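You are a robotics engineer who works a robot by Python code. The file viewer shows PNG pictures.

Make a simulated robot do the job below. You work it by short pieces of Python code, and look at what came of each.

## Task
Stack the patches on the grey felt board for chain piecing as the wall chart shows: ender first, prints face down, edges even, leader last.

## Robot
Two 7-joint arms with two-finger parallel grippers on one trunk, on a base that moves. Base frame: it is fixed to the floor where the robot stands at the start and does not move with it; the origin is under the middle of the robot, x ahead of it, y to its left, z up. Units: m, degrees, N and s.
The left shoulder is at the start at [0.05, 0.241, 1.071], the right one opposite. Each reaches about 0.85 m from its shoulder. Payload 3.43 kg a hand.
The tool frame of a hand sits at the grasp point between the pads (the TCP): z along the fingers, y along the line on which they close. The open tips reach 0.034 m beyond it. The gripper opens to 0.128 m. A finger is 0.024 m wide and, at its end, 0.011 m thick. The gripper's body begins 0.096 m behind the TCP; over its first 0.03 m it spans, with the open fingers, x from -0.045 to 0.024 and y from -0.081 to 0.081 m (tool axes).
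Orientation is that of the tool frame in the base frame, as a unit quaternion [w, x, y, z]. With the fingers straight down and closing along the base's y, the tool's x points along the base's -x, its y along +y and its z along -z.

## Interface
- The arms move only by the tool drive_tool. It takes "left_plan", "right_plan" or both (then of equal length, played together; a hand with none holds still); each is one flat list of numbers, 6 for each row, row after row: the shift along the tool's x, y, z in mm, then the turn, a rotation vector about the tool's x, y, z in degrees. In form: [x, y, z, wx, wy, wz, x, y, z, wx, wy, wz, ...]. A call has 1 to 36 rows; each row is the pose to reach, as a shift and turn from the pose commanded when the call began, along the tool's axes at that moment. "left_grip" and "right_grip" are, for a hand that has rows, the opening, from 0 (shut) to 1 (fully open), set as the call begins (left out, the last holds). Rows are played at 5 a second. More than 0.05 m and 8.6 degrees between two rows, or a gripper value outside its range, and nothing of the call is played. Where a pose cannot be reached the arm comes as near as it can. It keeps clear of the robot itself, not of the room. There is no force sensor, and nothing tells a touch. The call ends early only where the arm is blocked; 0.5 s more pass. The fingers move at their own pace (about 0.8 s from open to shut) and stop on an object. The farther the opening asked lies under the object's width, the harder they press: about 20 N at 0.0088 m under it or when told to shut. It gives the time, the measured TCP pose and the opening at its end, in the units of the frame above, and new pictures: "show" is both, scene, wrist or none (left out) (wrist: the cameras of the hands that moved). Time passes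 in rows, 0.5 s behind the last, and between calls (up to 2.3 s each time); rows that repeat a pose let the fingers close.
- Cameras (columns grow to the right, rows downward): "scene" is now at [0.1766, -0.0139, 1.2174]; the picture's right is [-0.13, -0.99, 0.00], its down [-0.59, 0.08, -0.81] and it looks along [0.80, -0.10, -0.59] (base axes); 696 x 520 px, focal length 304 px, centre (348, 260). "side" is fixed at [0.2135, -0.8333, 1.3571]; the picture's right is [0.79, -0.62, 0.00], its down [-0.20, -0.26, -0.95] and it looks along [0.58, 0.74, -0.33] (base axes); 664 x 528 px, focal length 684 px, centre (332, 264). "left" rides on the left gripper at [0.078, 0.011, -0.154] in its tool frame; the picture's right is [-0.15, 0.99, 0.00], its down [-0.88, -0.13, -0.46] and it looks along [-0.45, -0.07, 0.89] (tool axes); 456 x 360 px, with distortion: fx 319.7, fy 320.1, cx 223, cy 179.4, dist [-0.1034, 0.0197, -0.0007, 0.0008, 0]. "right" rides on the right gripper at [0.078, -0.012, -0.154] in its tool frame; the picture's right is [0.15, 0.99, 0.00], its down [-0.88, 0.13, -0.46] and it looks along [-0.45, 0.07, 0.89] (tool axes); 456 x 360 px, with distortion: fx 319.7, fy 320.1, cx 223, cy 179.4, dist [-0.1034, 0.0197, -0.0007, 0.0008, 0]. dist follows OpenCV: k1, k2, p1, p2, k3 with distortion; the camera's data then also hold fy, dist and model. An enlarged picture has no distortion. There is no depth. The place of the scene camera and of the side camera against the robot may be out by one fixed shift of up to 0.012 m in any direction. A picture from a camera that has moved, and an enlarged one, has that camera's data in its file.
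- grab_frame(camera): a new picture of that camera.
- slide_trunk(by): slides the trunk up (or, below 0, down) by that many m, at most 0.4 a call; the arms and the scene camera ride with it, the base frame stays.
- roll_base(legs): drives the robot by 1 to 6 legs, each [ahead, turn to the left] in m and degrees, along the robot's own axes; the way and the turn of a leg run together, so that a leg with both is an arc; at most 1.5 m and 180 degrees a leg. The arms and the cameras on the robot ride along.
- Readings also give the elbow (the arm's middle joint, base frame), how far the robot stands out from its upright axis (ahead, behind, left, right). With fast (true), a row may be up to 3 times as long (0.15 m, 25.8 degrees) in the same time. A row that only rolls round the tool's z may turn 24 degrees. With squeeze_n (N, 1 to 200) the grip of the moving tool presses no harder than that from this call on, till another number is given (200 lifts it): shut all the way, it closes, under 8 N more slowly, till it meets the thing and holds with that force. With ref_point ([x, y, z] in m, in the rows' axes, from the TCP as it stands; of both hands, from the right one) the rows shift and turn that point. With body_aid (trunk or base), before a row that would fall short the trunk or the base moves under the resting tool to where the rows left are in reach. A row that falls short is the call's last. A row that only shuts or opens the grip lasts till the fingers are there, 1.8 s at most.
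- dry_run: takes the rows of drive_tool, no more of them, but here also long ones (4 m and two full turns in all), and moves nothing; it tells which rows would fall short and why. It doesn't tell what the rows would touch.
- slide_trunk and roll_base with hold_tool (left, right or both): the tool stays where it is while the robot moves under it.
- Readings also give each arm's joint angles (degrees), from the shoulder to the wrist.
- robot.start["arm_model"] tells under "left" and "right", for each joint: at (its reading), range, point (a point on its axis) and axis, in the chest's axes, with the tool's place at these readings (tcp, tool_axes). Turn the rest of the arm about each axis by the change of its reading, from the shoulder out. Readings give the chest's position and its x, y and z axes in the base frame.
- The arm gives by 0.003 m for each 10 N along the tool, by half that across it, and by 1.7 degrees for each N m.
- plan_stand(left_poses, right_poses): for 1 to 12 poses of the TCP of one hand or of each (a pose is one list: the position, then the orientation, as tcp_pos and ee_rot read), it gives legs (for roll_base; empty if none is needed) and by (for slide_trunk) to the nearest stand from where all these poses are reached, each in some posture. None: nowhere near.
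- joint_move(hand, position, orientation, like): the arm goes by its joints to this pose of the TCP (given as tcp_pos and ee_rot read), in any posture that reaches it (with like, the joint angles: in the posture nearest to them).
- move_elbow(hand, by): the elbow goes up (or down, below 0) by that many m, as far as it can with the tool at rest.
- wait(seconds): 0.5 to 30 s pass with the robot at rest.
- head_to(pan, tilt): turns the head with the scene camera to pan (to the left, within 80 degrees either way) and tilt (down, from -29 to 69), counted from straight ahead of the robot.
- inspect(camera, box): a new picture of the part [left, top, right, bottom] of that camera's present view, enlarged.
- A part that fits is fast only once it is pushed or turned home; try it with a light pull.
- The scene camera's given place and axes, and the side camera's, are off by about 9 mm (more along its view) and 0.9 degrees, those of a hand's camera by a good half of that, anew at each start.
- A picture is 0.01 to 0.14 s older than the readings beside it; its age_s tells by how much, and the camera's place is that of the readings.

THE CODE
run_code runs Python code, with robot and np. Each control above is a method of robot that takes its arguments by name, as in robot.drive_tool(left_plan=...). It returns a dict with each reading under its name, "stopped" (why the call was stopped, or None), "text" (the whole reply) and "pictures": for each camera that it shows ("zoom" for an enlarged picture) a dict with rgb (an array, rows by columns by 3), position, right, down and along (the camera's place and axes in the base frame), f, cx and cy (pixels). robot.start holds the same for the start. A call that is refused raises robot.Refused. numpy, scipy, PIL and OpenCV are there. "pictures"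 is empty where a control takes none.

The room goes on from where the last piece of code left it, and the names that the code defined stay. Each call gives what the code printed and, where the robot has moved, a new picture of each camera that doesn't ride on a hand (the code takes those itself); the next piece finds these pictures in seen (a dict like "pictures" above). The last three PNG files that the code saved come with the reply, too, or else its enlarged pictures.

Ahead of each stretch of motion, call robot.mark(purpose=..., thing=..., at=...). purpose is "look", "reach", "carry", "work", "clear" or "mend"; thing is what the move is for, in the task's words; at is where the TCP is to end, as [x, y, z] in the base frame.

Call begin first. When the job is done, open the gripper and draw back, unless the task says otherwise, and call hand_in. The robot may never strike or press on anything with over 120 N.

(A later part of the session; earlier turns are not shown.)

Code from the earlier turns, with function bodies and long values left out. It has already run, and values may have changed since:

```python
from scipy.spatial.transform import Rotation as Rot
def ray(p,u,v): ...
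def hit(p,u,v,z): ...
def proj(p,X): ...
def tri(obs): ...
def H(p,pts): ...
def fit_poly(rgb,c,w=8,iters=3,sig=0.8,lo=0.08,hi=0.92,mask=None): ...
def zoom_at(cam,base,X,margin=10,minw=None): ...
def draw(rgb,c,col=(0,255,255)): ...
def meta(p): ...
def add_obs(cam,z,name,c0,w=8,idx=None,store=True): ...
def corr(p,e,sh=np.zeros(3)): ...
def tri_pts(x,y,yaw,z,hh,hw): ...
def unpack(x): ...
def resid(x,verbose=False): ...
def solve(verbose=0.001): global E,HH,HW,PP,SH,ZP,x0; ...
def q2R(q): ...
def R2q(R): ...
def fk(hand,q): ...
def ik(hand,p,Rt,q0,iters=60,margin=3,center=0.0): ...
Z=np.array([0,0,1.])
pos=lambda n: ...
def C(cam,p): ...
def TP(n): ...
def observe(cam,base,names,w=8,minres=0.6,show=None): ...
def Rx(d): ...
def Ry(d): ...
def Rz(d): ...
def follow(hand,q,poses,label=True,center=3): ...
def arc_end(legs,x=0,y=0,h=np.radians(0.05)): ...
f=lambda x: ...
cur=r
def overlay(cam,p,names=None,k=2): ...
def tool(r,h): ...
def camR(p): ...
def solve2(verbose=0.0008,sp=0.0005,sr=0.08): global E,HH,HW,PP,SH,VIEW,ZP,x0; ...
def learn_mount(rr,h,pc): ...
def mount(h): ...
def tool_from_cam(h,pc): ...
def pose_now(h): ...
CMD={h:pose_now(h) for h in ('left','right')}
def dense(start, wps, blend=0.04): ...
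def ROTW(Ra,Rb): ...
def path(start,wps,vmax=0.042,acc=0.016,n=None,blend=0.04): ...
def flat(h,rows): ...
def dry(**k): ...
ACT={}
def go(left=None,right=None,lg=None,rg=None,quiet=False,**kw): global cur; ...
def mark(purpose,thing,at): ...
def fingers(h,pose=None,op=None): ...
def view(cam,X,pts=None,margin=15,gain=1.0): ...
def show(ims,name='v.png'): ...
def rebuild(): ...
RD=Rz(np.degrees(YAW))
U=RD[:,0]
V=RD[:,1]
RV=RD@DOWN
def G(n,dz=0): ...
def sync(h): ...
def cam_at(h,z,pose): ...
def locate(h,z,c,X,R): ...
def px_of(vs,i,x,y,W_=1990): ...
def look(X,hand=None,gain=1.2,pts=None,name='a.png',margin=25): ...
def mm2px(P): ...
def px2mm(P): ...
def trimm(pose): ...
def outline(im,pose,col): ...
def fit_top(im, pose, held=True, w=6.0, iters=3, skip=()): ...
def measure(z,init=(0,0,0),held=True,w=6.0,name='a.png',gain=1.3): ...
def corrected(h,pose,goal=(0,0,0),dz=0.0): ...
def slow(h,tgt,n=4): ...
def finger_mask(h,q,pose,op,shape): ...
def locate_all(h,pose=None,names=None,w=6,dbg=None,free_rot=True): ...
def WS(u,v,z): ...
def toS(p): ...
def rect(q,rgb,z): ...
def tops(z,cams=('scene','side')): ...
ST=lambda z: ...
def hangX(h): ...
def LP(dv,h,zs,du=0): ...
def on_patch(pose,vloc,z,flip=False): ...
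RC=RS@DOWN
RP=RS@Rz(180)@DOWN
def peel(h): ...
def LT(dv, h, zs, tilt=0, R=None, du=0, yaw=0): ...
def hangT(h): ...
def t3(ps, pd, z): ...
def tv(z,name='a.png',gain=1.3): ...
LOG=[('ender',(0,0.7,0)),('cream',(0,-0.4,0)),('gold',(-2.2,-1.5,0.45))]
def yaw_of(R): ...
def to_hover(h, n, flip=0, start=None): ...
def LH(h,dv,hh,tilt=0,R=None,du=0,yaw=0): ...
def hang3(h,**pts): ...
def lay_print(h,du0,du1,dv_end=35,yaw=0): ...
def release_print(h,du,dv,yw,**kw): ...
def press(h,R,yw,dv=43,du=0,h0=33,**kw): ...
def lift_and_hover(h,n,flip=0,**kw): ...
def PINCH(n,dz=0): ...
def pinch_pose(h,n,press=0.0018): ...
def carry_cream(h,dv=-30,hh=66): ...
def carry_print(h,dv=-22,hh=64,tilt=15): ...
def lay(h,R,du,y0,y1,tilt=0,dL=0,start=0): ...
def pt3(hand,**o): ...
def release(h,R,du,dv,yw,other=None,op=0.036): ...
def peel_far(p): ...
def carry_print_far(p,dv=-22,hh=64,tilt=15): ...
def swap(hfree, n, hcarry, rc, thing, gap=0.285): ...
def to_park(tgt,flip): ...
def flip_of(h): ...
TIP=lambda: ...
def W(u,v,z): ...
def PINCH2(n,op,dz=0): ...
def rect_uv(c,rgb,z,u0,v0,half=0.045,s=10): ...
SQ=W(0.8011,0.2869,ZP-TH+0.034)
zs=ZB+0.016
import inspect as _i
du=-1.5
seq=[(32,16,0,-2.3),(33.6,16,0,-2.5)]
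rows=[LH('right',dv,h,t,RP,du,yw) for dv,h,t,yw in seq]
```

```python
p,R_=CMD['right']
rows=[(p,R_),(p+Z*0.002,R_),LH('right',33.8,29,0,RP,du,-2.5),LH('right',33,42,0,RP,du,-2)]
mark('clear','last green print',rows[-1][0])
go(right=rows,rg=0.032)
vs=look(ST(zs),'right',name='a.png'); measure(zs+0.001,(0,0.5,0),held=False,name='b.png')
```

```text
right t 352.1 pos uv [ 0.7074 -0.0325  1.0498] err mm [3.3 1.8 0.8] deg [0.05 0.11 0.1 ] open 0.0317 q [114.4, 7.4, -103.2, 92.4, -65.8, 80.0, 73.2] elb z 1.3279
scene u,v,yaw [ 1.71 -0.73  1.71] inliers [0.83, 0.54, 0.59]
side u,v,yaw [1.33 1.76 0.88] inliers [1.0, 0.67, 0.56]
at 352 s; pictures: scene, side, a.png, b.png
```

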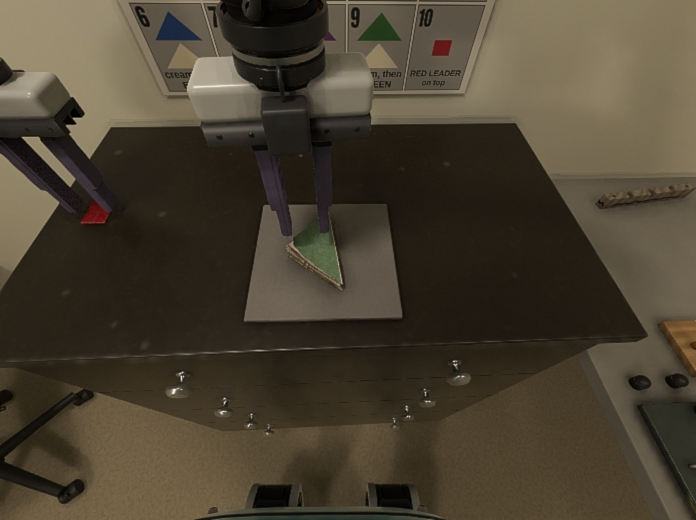

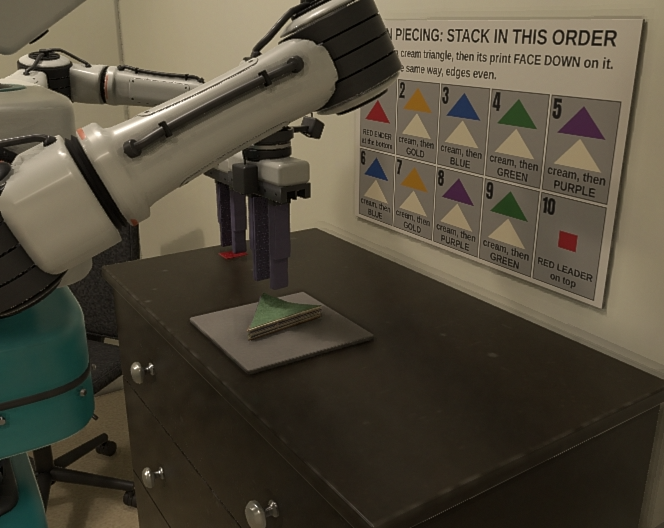

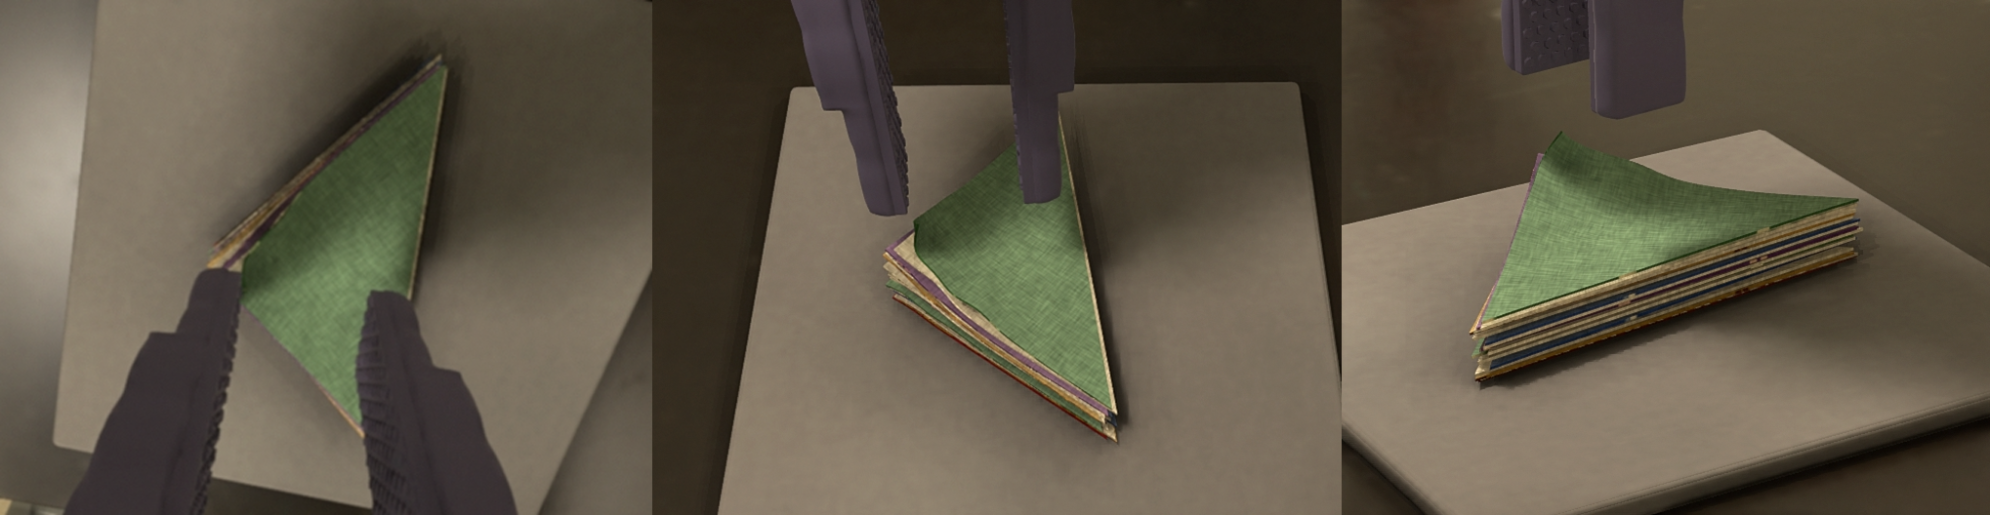

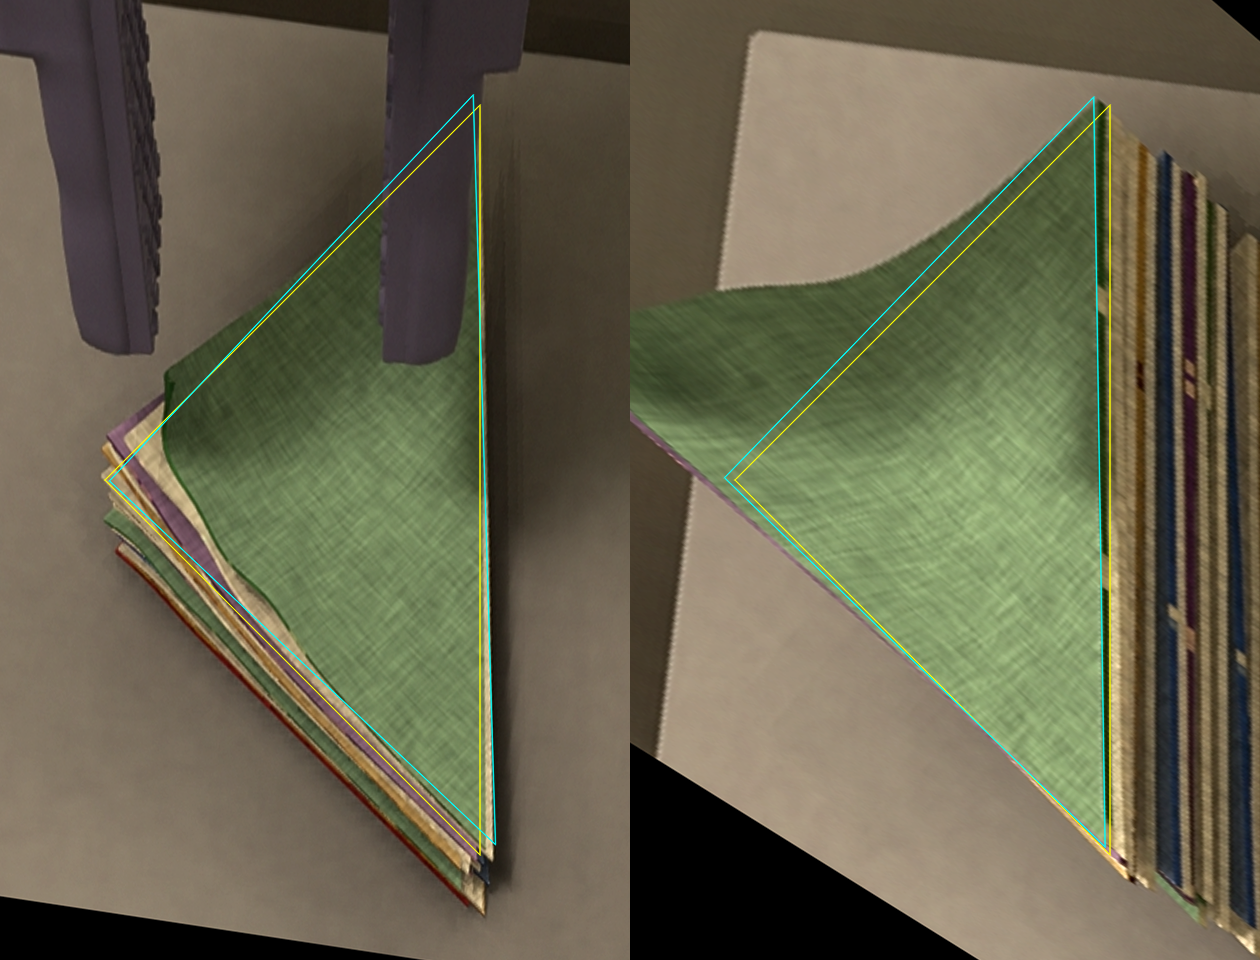

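```python
pt3('right',s=(914,220),d=(1561,131))
pt3('right',s=(889,247),d=(1537,153))
vs=look(TIP(),'right',name='a.png',margin=15)
```

```text
[-0.3 50.7 22.6] [0.5 0.5]
[-2.5 59.6 13.9] [0.4 0.4]
at 352 s; pictures: a.png
```

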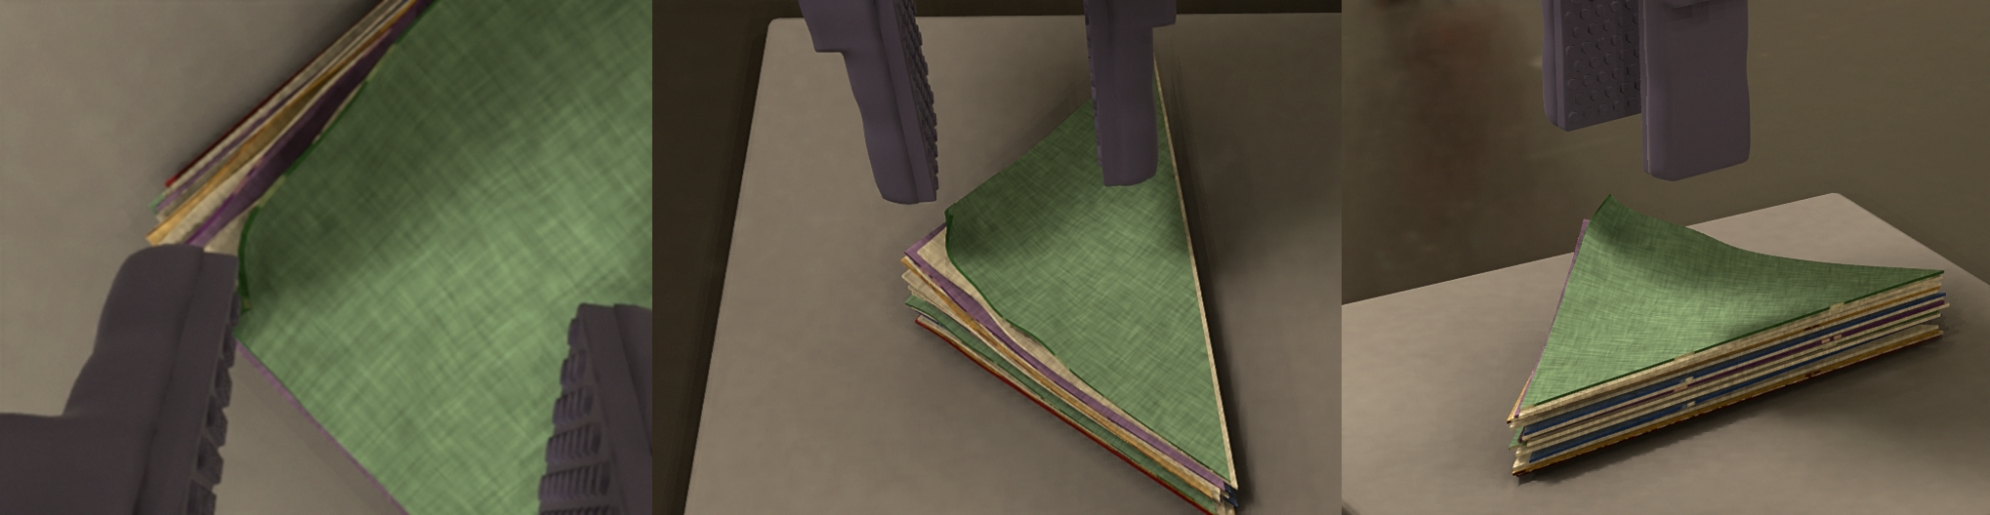

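```python
seq=[(32,39),(31,35),(31,31),(32,26.5),(34,22),(37.5,19.3),(41,17.8),(44.2,15.3),(46,11.5),(46.9,7),(47.3,2.5),(47.4,-0.7)]
rows=[LH('right',dv,h,0,RP,-1.8,-1) for dv,h in seq]
mark('work','last green print: smooth its point flat',rows[-1][0])
go(right=rows,rg=0.0)
vs=look(ST(zs),'right',name='a.png'); measure(zs+0.001,(0,1,0),name='b.png')
```

```text
right t 354.8 pos uv [ 0.7046 -0.0194  1.0053] err mm [ 2.4  0.6 -1. ] deg [ 0.05 -0.05 -0.11] open 0.0 q [111.4, 4.3, -106.9, 92.4, -68.5, 74.9, 74.4] elb z 1.3121
scene u,v,yaw [0.59 2.12 0.21] inliers [1.0, 1.0, 1.0]
side u,v,yaw [1.36 4.43 0.19] inliers [0.98, 1.0, 1.0]
at 355 s; pictures: scene, side, a.png, b.png
```

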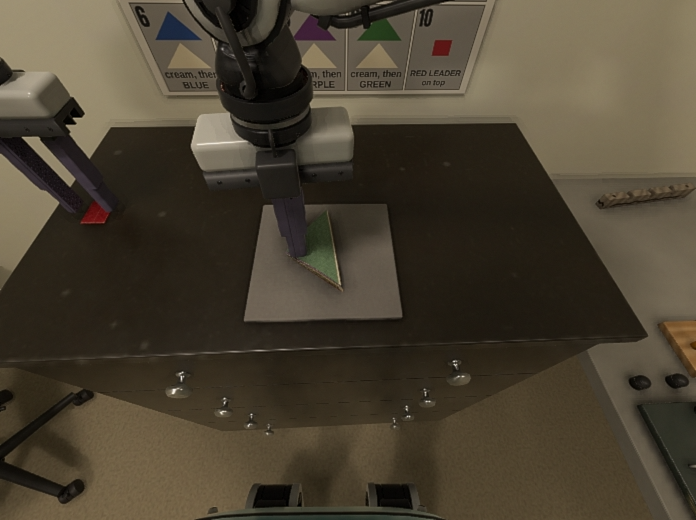

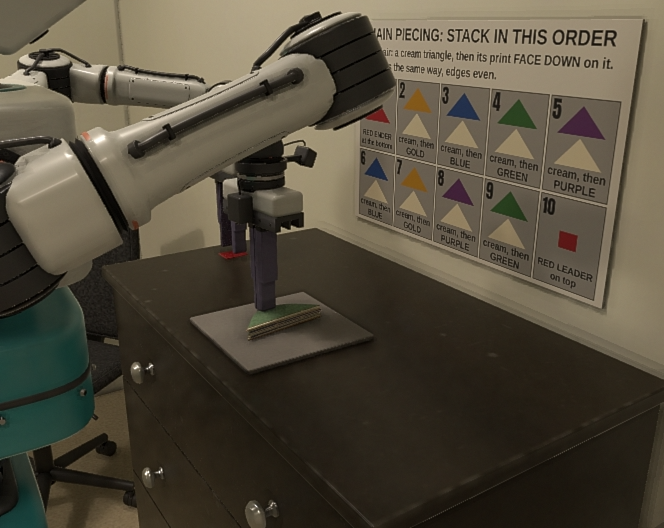

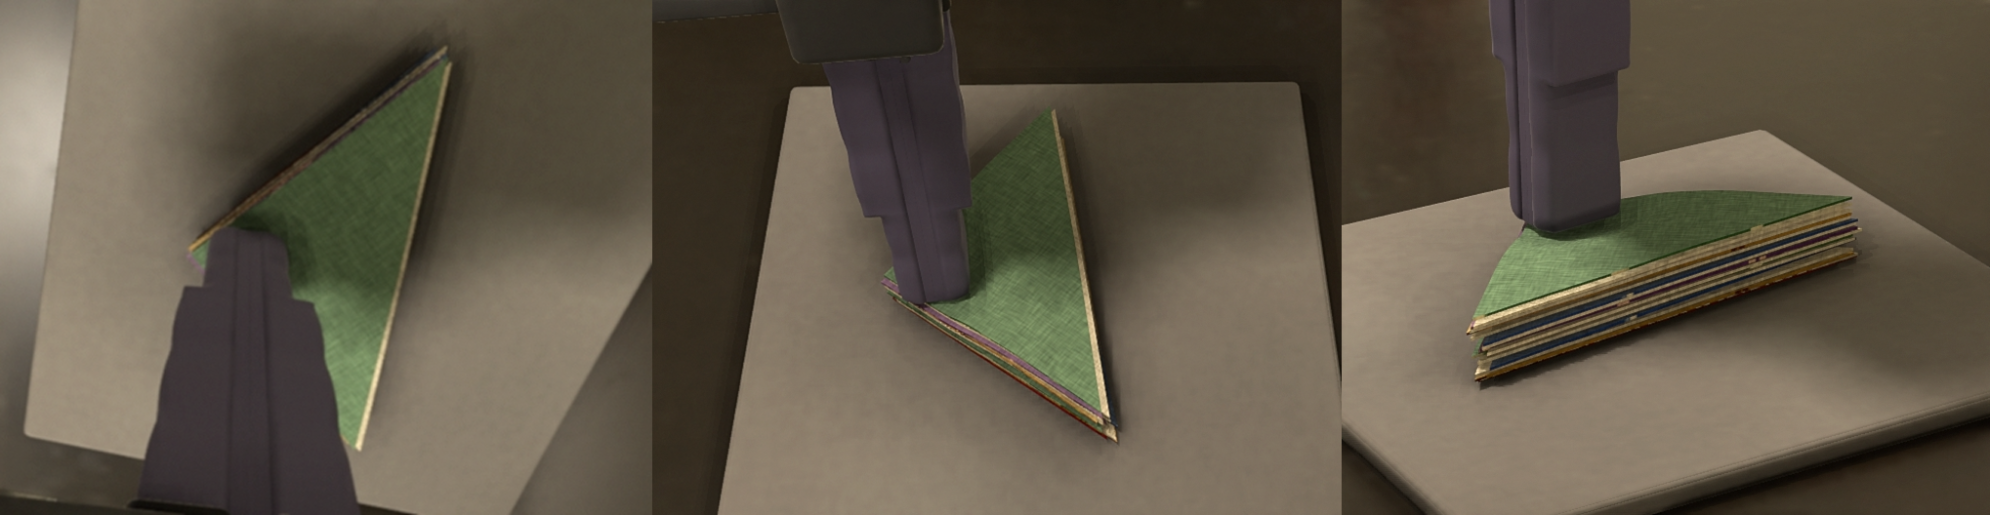

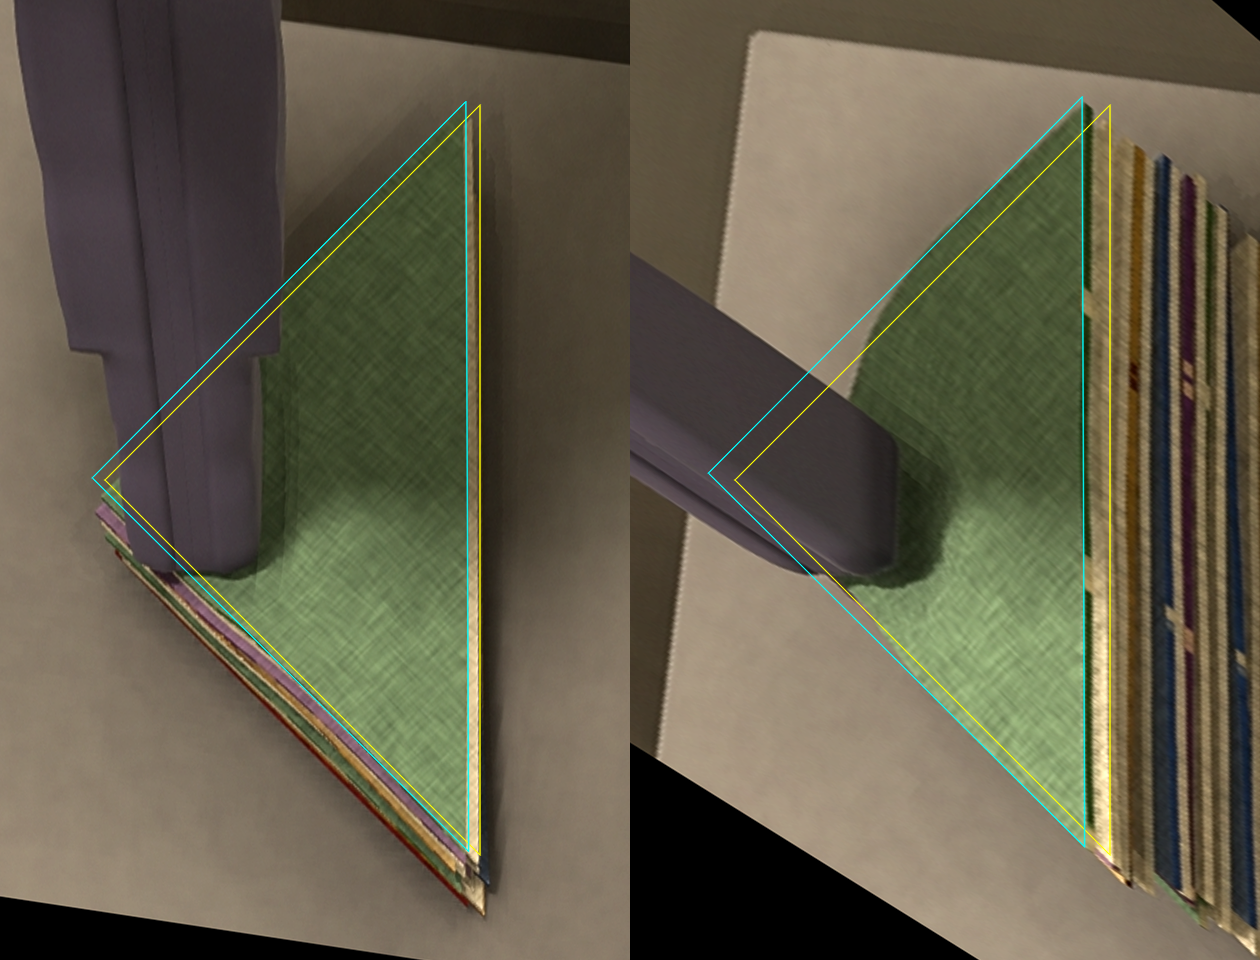

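```python
LOG.append(('green',(0.5,2.2,0.2)))
cq=SQ-Z*0.034
XQ=np.array([cq+U*a+V*b+Z*c for a in(-0.03,0.03) for b in(-0.035,0.035) for c in (0,0.025)])
vs=look(XQ,'left',name='a.png',margin=15)
print(ACT['left'][0]@RD, SQ@RD, cur.get('left_opening'))
```

```text
[0.80166462 0.28530655 0.9958285 ] [0.8011     0.2869     0.98354873] 0.0402
at 355 s; pictures: a.png
```

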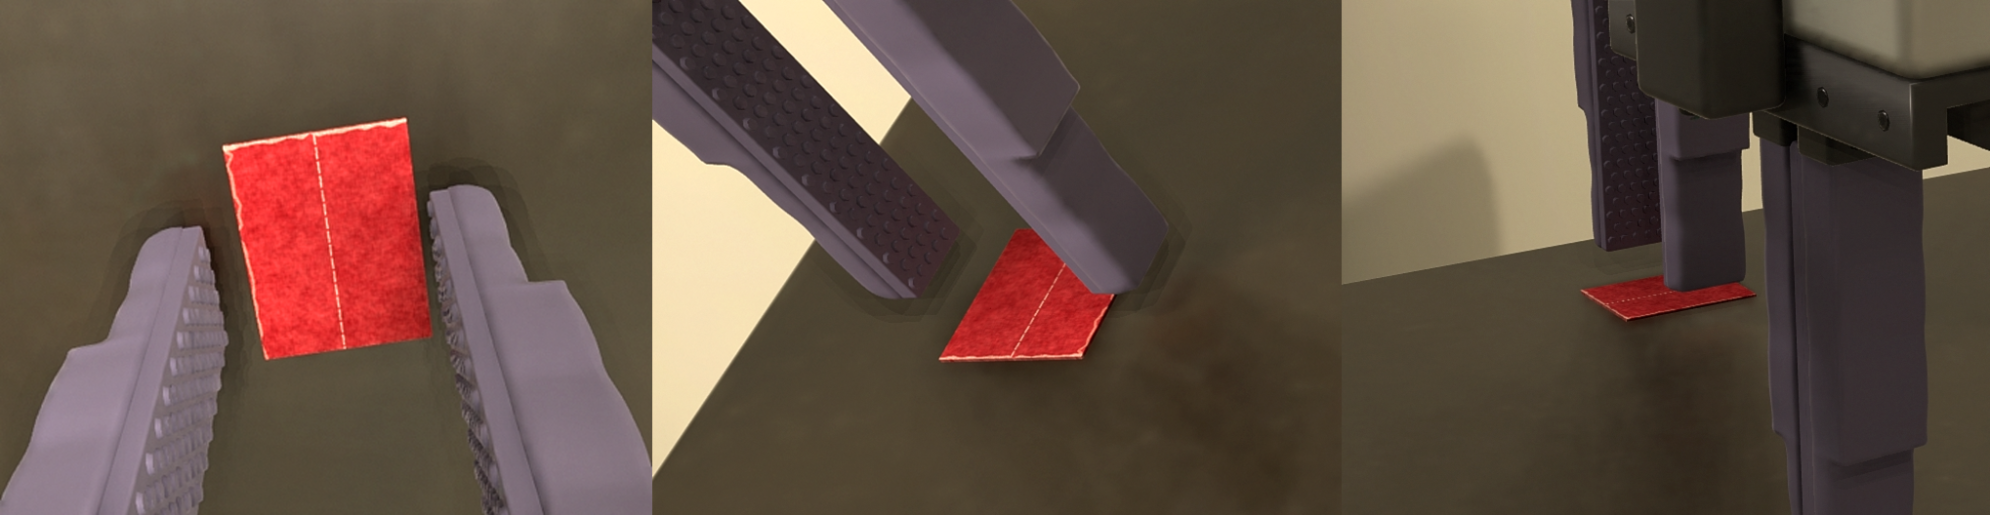

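```python
cl=C('left',vs[0][0])
cs=[]
for xy in [(223,146),(407,118),(432,336),(266,359)]:
    d=ray(cl,*px_of(vs,0,*xy))[0]; t=(ZP-cl['position'][2])/d[2]; P=cl['position']+t*d; cs.append(P); print((P@RD).round(4))
cs=np.array(cs); print('centre',(cs.mean(0)@RD).round(4),'tcp',(ACT['left'][0]@RD).round(4))
print([round(1000*np.linalg.norm(cs[i]-cs[(i+1)%4]),1) for i in range(4)])
e=(cs[0]-cs[3]+cs[1]-cs[2])@RD; print('yaw',np.degrees(np.arctan2(e[1],e[0])))
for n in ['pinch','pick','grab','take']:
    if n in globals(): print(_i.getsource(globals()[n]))
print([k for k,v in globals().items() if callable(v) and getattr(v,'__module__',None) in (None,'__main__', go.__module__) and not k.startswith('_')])
```

```text
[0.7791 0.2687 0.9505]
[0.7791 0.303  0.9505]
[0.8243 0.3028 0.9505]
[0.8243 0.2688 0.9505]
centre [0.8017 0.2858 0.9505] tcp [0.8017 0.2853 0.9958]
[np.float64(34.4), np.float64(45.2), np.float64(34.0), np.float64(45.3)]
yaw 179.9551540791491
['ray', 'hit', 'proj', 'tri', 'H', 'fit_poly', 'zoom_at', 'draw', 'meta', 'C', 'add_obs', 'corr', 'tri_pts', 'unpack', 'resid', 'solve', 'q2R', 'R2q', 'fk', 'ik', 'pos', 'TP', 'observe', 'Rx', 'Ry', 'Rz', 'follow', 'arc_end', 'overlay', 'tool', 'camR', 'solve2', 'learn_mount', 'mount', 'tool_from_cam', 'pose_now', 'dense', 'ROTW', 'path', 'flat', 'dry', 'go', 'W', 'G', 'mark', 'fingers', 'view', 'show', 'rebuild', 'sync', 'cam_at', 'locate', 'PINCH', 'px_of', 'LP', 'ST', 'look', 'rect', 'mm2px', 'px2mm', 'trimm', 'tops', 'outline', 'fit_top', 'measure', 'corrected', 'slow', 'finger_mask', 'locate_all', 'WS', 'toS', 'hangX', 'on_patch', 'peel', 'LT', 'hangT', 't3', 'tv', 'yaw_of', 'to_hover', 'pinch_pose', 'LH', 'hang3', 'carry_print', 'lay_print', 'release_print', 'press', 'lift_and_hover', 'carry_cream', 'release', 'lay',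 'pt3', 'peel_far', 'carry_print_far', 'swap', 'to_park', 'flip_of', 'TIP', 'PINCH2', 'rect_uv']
at 355 s; pictures: none, as the robot has not moved
```

```python
q=SQ+V*0.0+U*(-0.0005)
mark('reach','red leader',q)
go(left=[(q+Z*0.006,RV),(q+Z*0.001,RV),(q-Z*0.0016,RV)],lg=0.040)
go(left=[(q-Z*0.0016,RV)]*3,lg=0.011)
vs=look(XQ,'left',name='a.png',margin=15)
```

```text
left t 355.7 pos uv [0.8003 0.2864 0.9837] err mm [-0.3 -0.5  1.7] deg [-0.06 -0.1   0.09] open 0.0402 q [109.2, 57.7, -113.9, 92.9, 99.8, -82.0, 34.8] elb z 1.2583
left t 357.1 pos uv [0.8005 0.2864 0.9837] err mm [-0.1 -0.5  1.7] deg [-0.08 -0.12  0.05] open 0.0112 q [109.2, 57.8, -113.9, 92.9, 99.8, -82.0, 34.8] elb z 1.2583
at 357 s; pictures: scene, side, a.png
```

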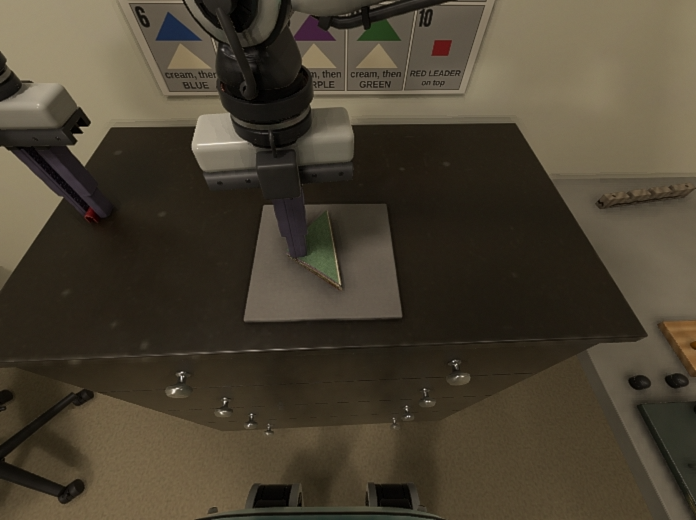

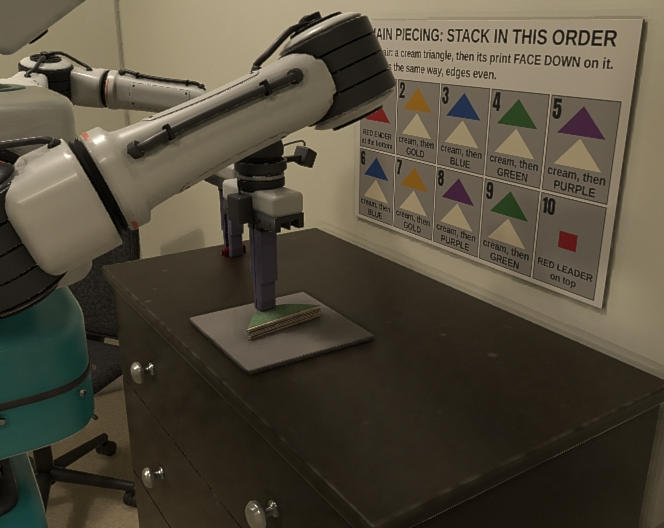

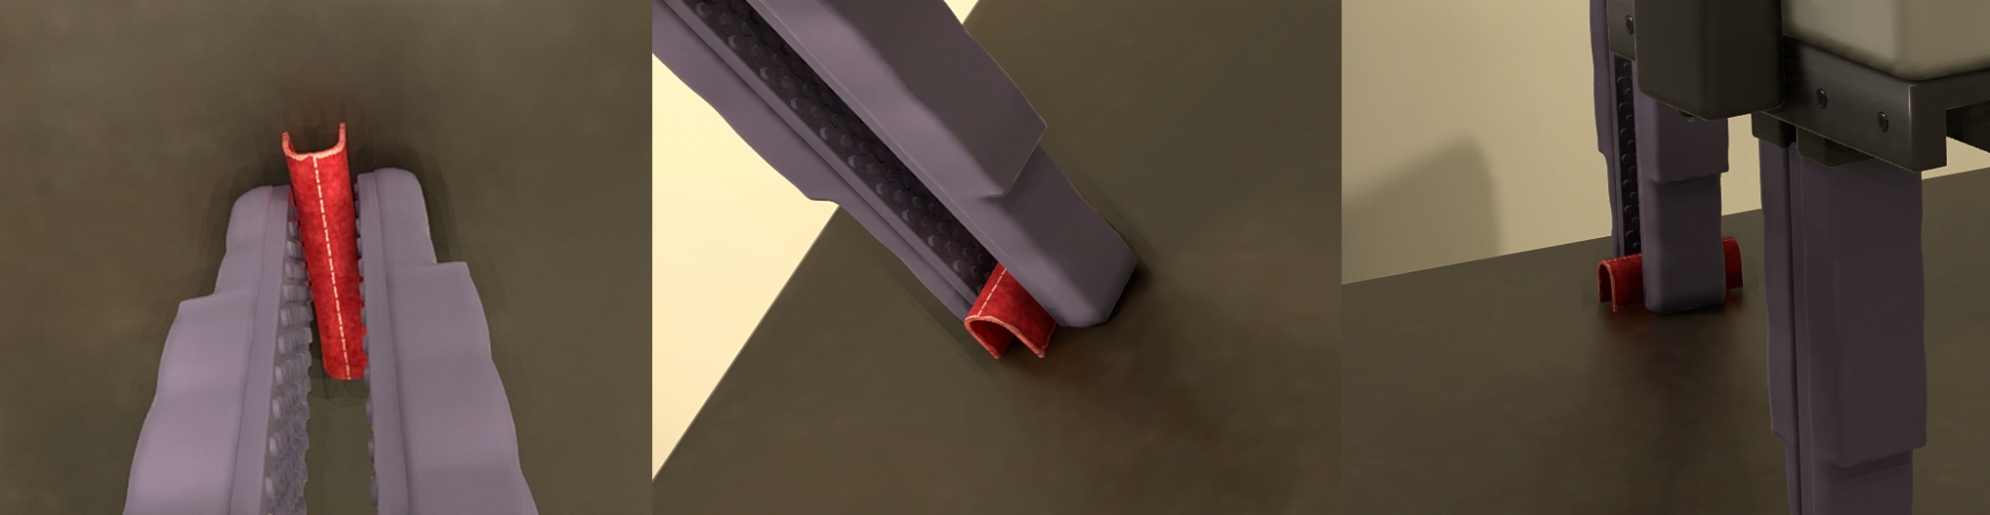

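```python
lr=[(q+Z*h/1000,RV) for h in (1,5,11,17)]
rr=[LH('right',47.4,h,0,RP,-1.8,-1) for h in (3,10,21,36)]
mark('carry','red leader',LH('left',22,2,0,RC)[0])
go(left=lr,right=rr)
vs=look(XQ+Z*0.008,'left',name='b.png',margin=15)
vs=look(ST(zs),'right',name='a.png'); measure(zs+0.001,(0,1,0),held=False,name='c.png')
```

```text
left t 358.4 pos uv [0.8015 0.2851 0.9997] err mm [ 0.9 -1.8 -0.9] deg [-0.03 -0.2   0.2 ] open 0.0111 q [110.5, 57.8, -112.8, 92.9, 100.5, -84.2, 34.9] elb z 1.2619
right t 358.4 pos uv [ 0.7044 -0.0213  1.0425] err mm [ 2.2 -1.3 -0.5] deg [ 0.08  0.05 -0.01] open 0.0 q [114.3, 5.1, -104.0, 91.5, -65.5, 78.7, 73.2] elb z 1.3306
scene u,v,yaw [ 1.03 -0.37  1.32] inliers [0.92, 0.57, 0.73]
side u,v,yaw [1.19 2.55 0.26] inliers [1.0, 0.66, 0.74]
at 358 s; pictures: scene, side, b.png, a.png, c.png
```

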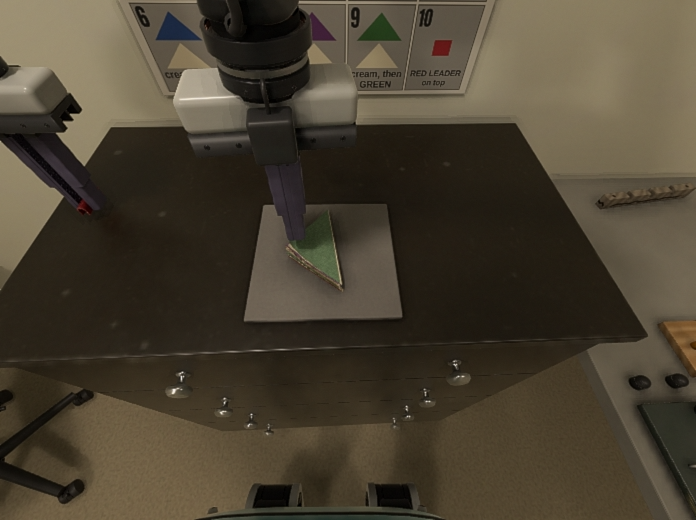

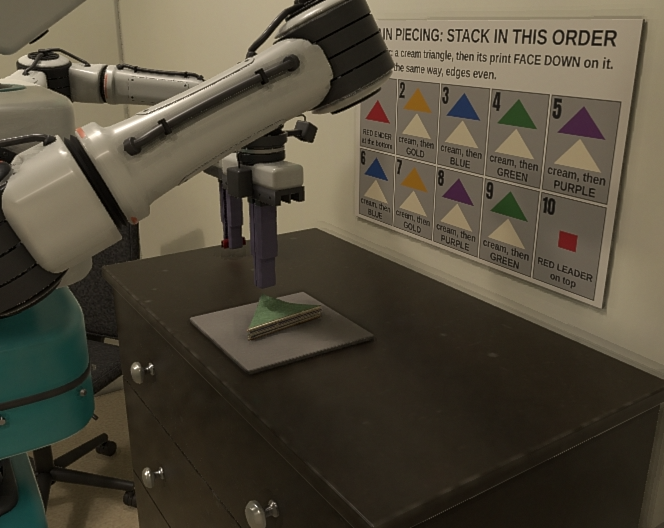

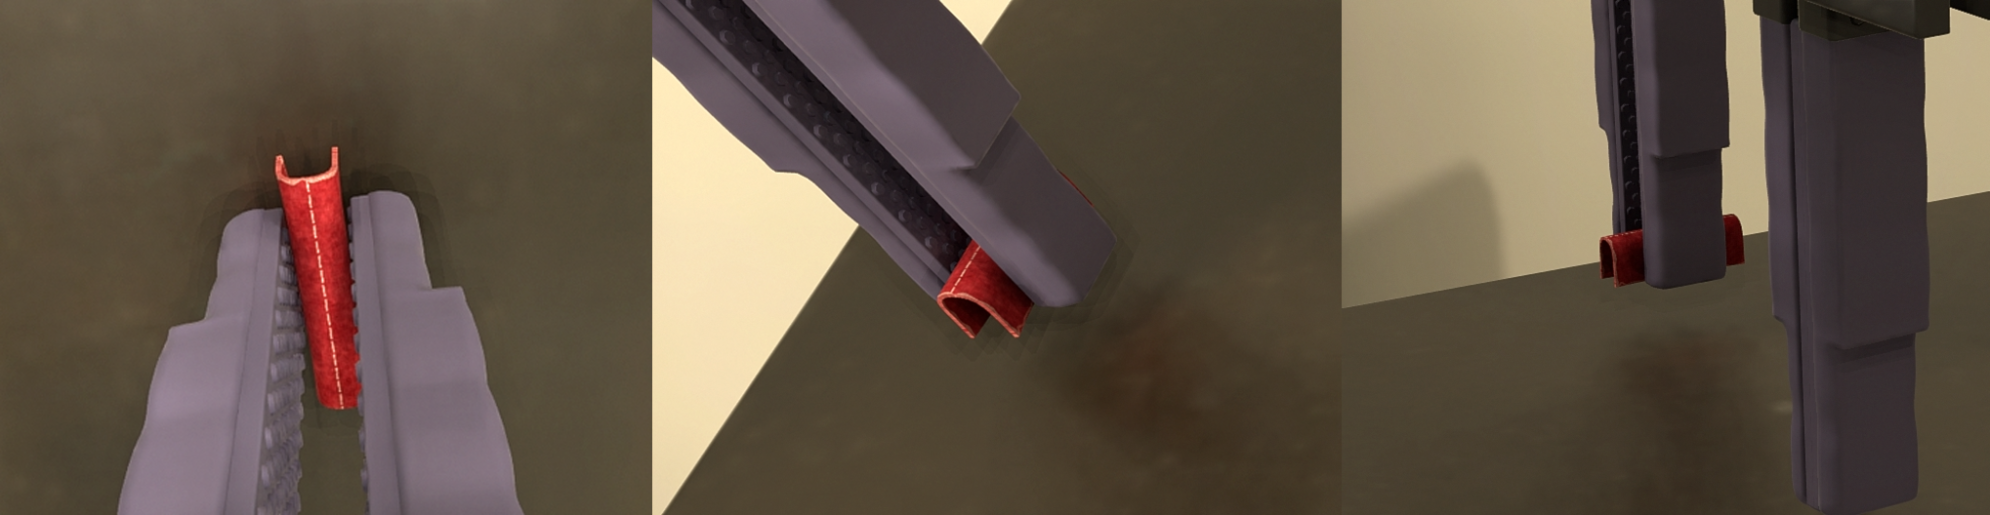

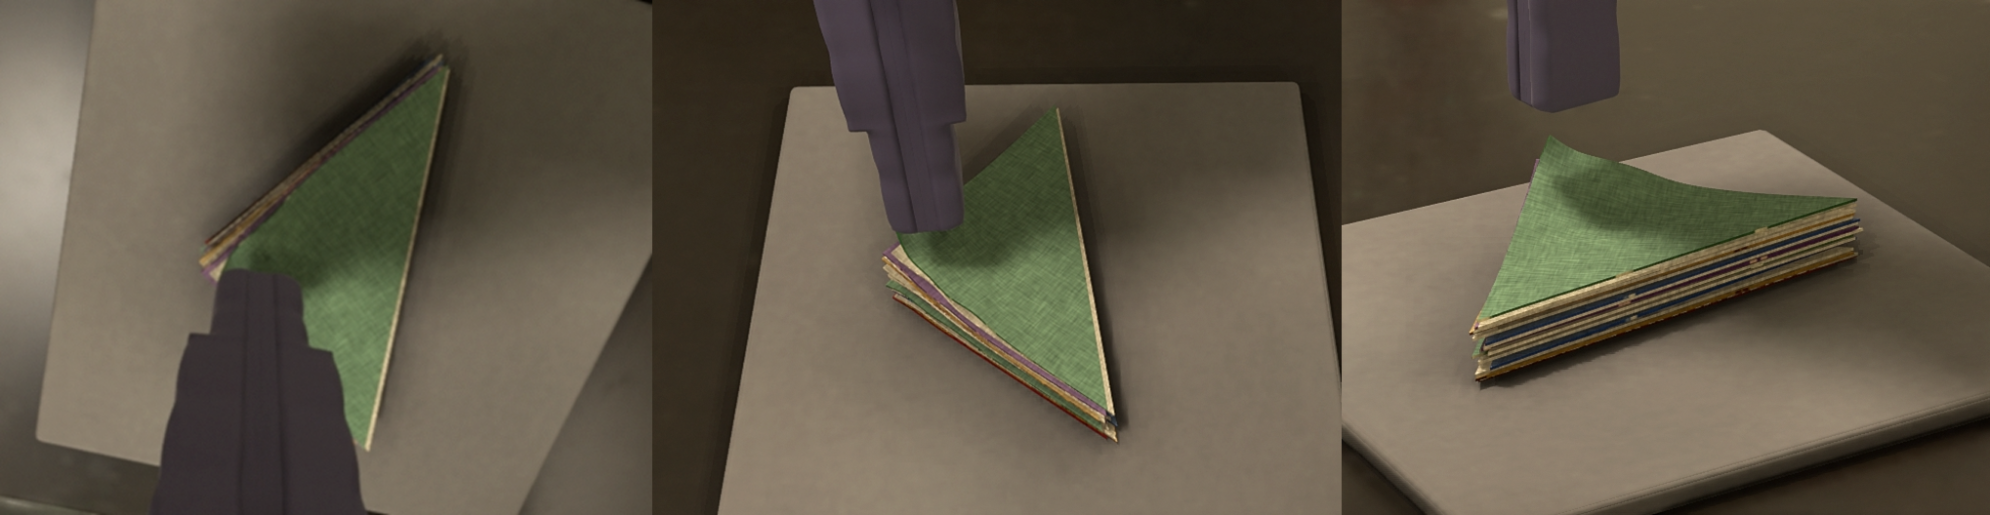

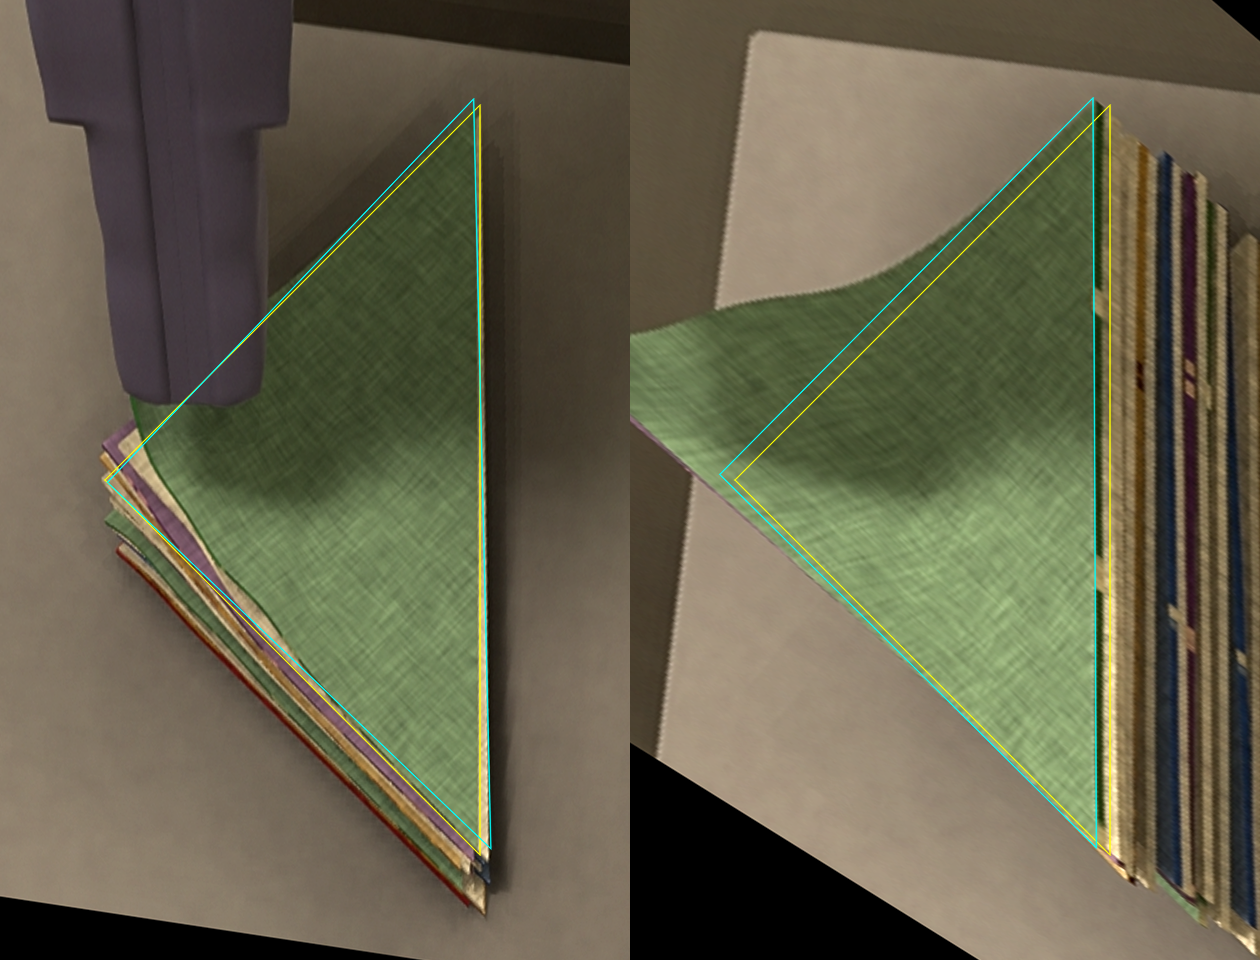

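```python
print(RC.round(3)); print(np.degrees(Rot.from_matrix(RC@RV.T).as_rotvec()))
tgtL=LH('left',20,22,-6,RC,0,0)
sL=CMD['left']
mid=(sL[0]*0.75+tgtL[0]*0.25); mid[2]=zs+0.034+0.05
mid2=(sL[0]*0.12+tgtL[0]*0.88); mid2[2]=zs+0.034+0.05
lrows=path(sL,[(mid,RV,0.05),(mid2,tgtL[1],0.03),tgtL],vmax=0.036,acc=0.011)
tgtR=LH('right',-215,115,0,RP,-15,-1)
rrows=path(CMD['right'],[(LH('right',10,75,0,RP,-4,-1)[0],tgtR[1],0.04),tgtR],vmax=0.042,acc=0.016)
print(len(lrows),len(rrows))
d=dry(left=lrows,right=rrows)
for i in range(max(len(lrows),len(rrows))):
    a=lrows[min(i,len(lrows)-1)][0]; b=rrows[min(i,len(rrows)-1)][0]; print(i,((toS(a)-[0,0,zs+.034])*1000).round(),round(np.linalg.norm(a-b),3))
```

```text
[[-1.    -0.028  0.   ]
 [-0.028  1.     0.   ]
 [ 0.     0.    -1.   ]]
[0.   0.   6.44]
14 10
every row is in reach
0 [127. 336.  -4.] 0.326
1 [122. 323.   6.] 0.328
2 [113. 303.  20.] 0.336
3 [102. 275.  37.] 0.34
4 [ 90. 245.  47.] 0.342
5 [ 77. 214.  50.] 0.345
6 [ 65. 182.  50.] 0.348
7 [ 52. 151.  50.] 0.35
8 [ 39. 119.  50.] 0.338
9 [26. 88. 50.] 0.312
10 [14. 56. 45.] 0.282
11 [ 5. 35. 34.] 0.263
12 [-0. 23. 26.] 0.254
13 [-2. 18. 23.] 0.251
at 358 s; pictures: scene, side
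```

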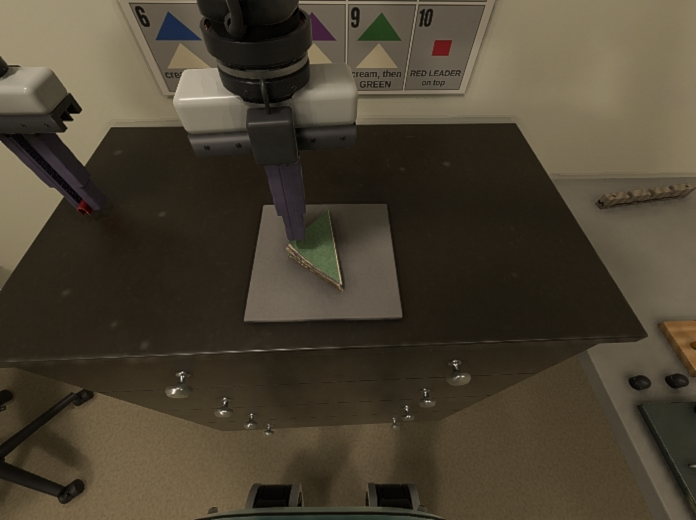

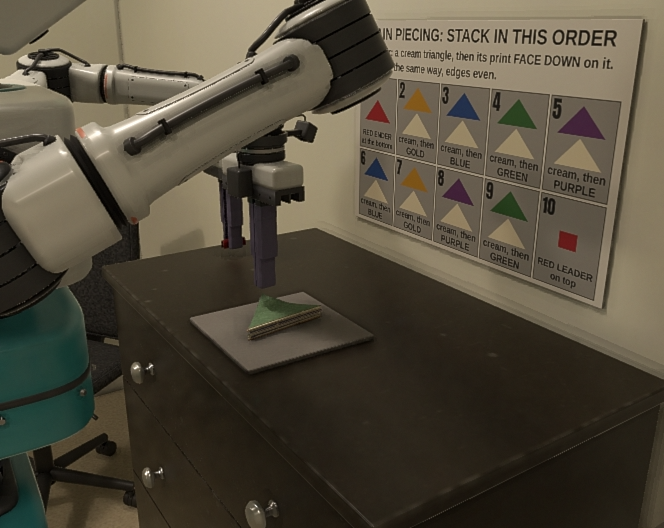

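```python
tgtR=LH('right',-245,120,0,RP,-20,-1)
rrows=path(CMD['right'],[(LH('right',10,75,0,RP,-4,-1)[0],tgtR[1],0.04),tgtR],vmax=0.042,acc=0.016)
d=dry(left=lrows,right=rrows)
if 'every row' in d['text']:
    mark('carry','red leader',LH('left',20,4,-6,RC)[0])
    go(left=lrows,right=rrows,rg=0.06)
    vs=look(ST(zs),'left',name='a.png'); tv(zs+0.001,'b.png')
```

```text
every row is in reach
left t 361.4 pos uv [ 0.707  -0.0507  1.0305] err mm [ 0.4 -2.2 -0.3] deg [ 0.07 -0.07  0.09] open 0.0111 q [113.6, 9.1, -106.4, 94.3, 112.6, -83.0, 88.1] elb z 1.3276
right t 361.4 pos uv [ 0.7182 -0.3136  1.1258] err mm [ 1.3 -0.9 -1.2] deg [ 0.06 -0.11 -0.17] open 0.0597 q [124.1, 51.5, -105.1, 104.0, -66.9, 96.6, 43.4] elb z 1.3208
at 361 s; pictures: scene, side, a.png, b.png
```

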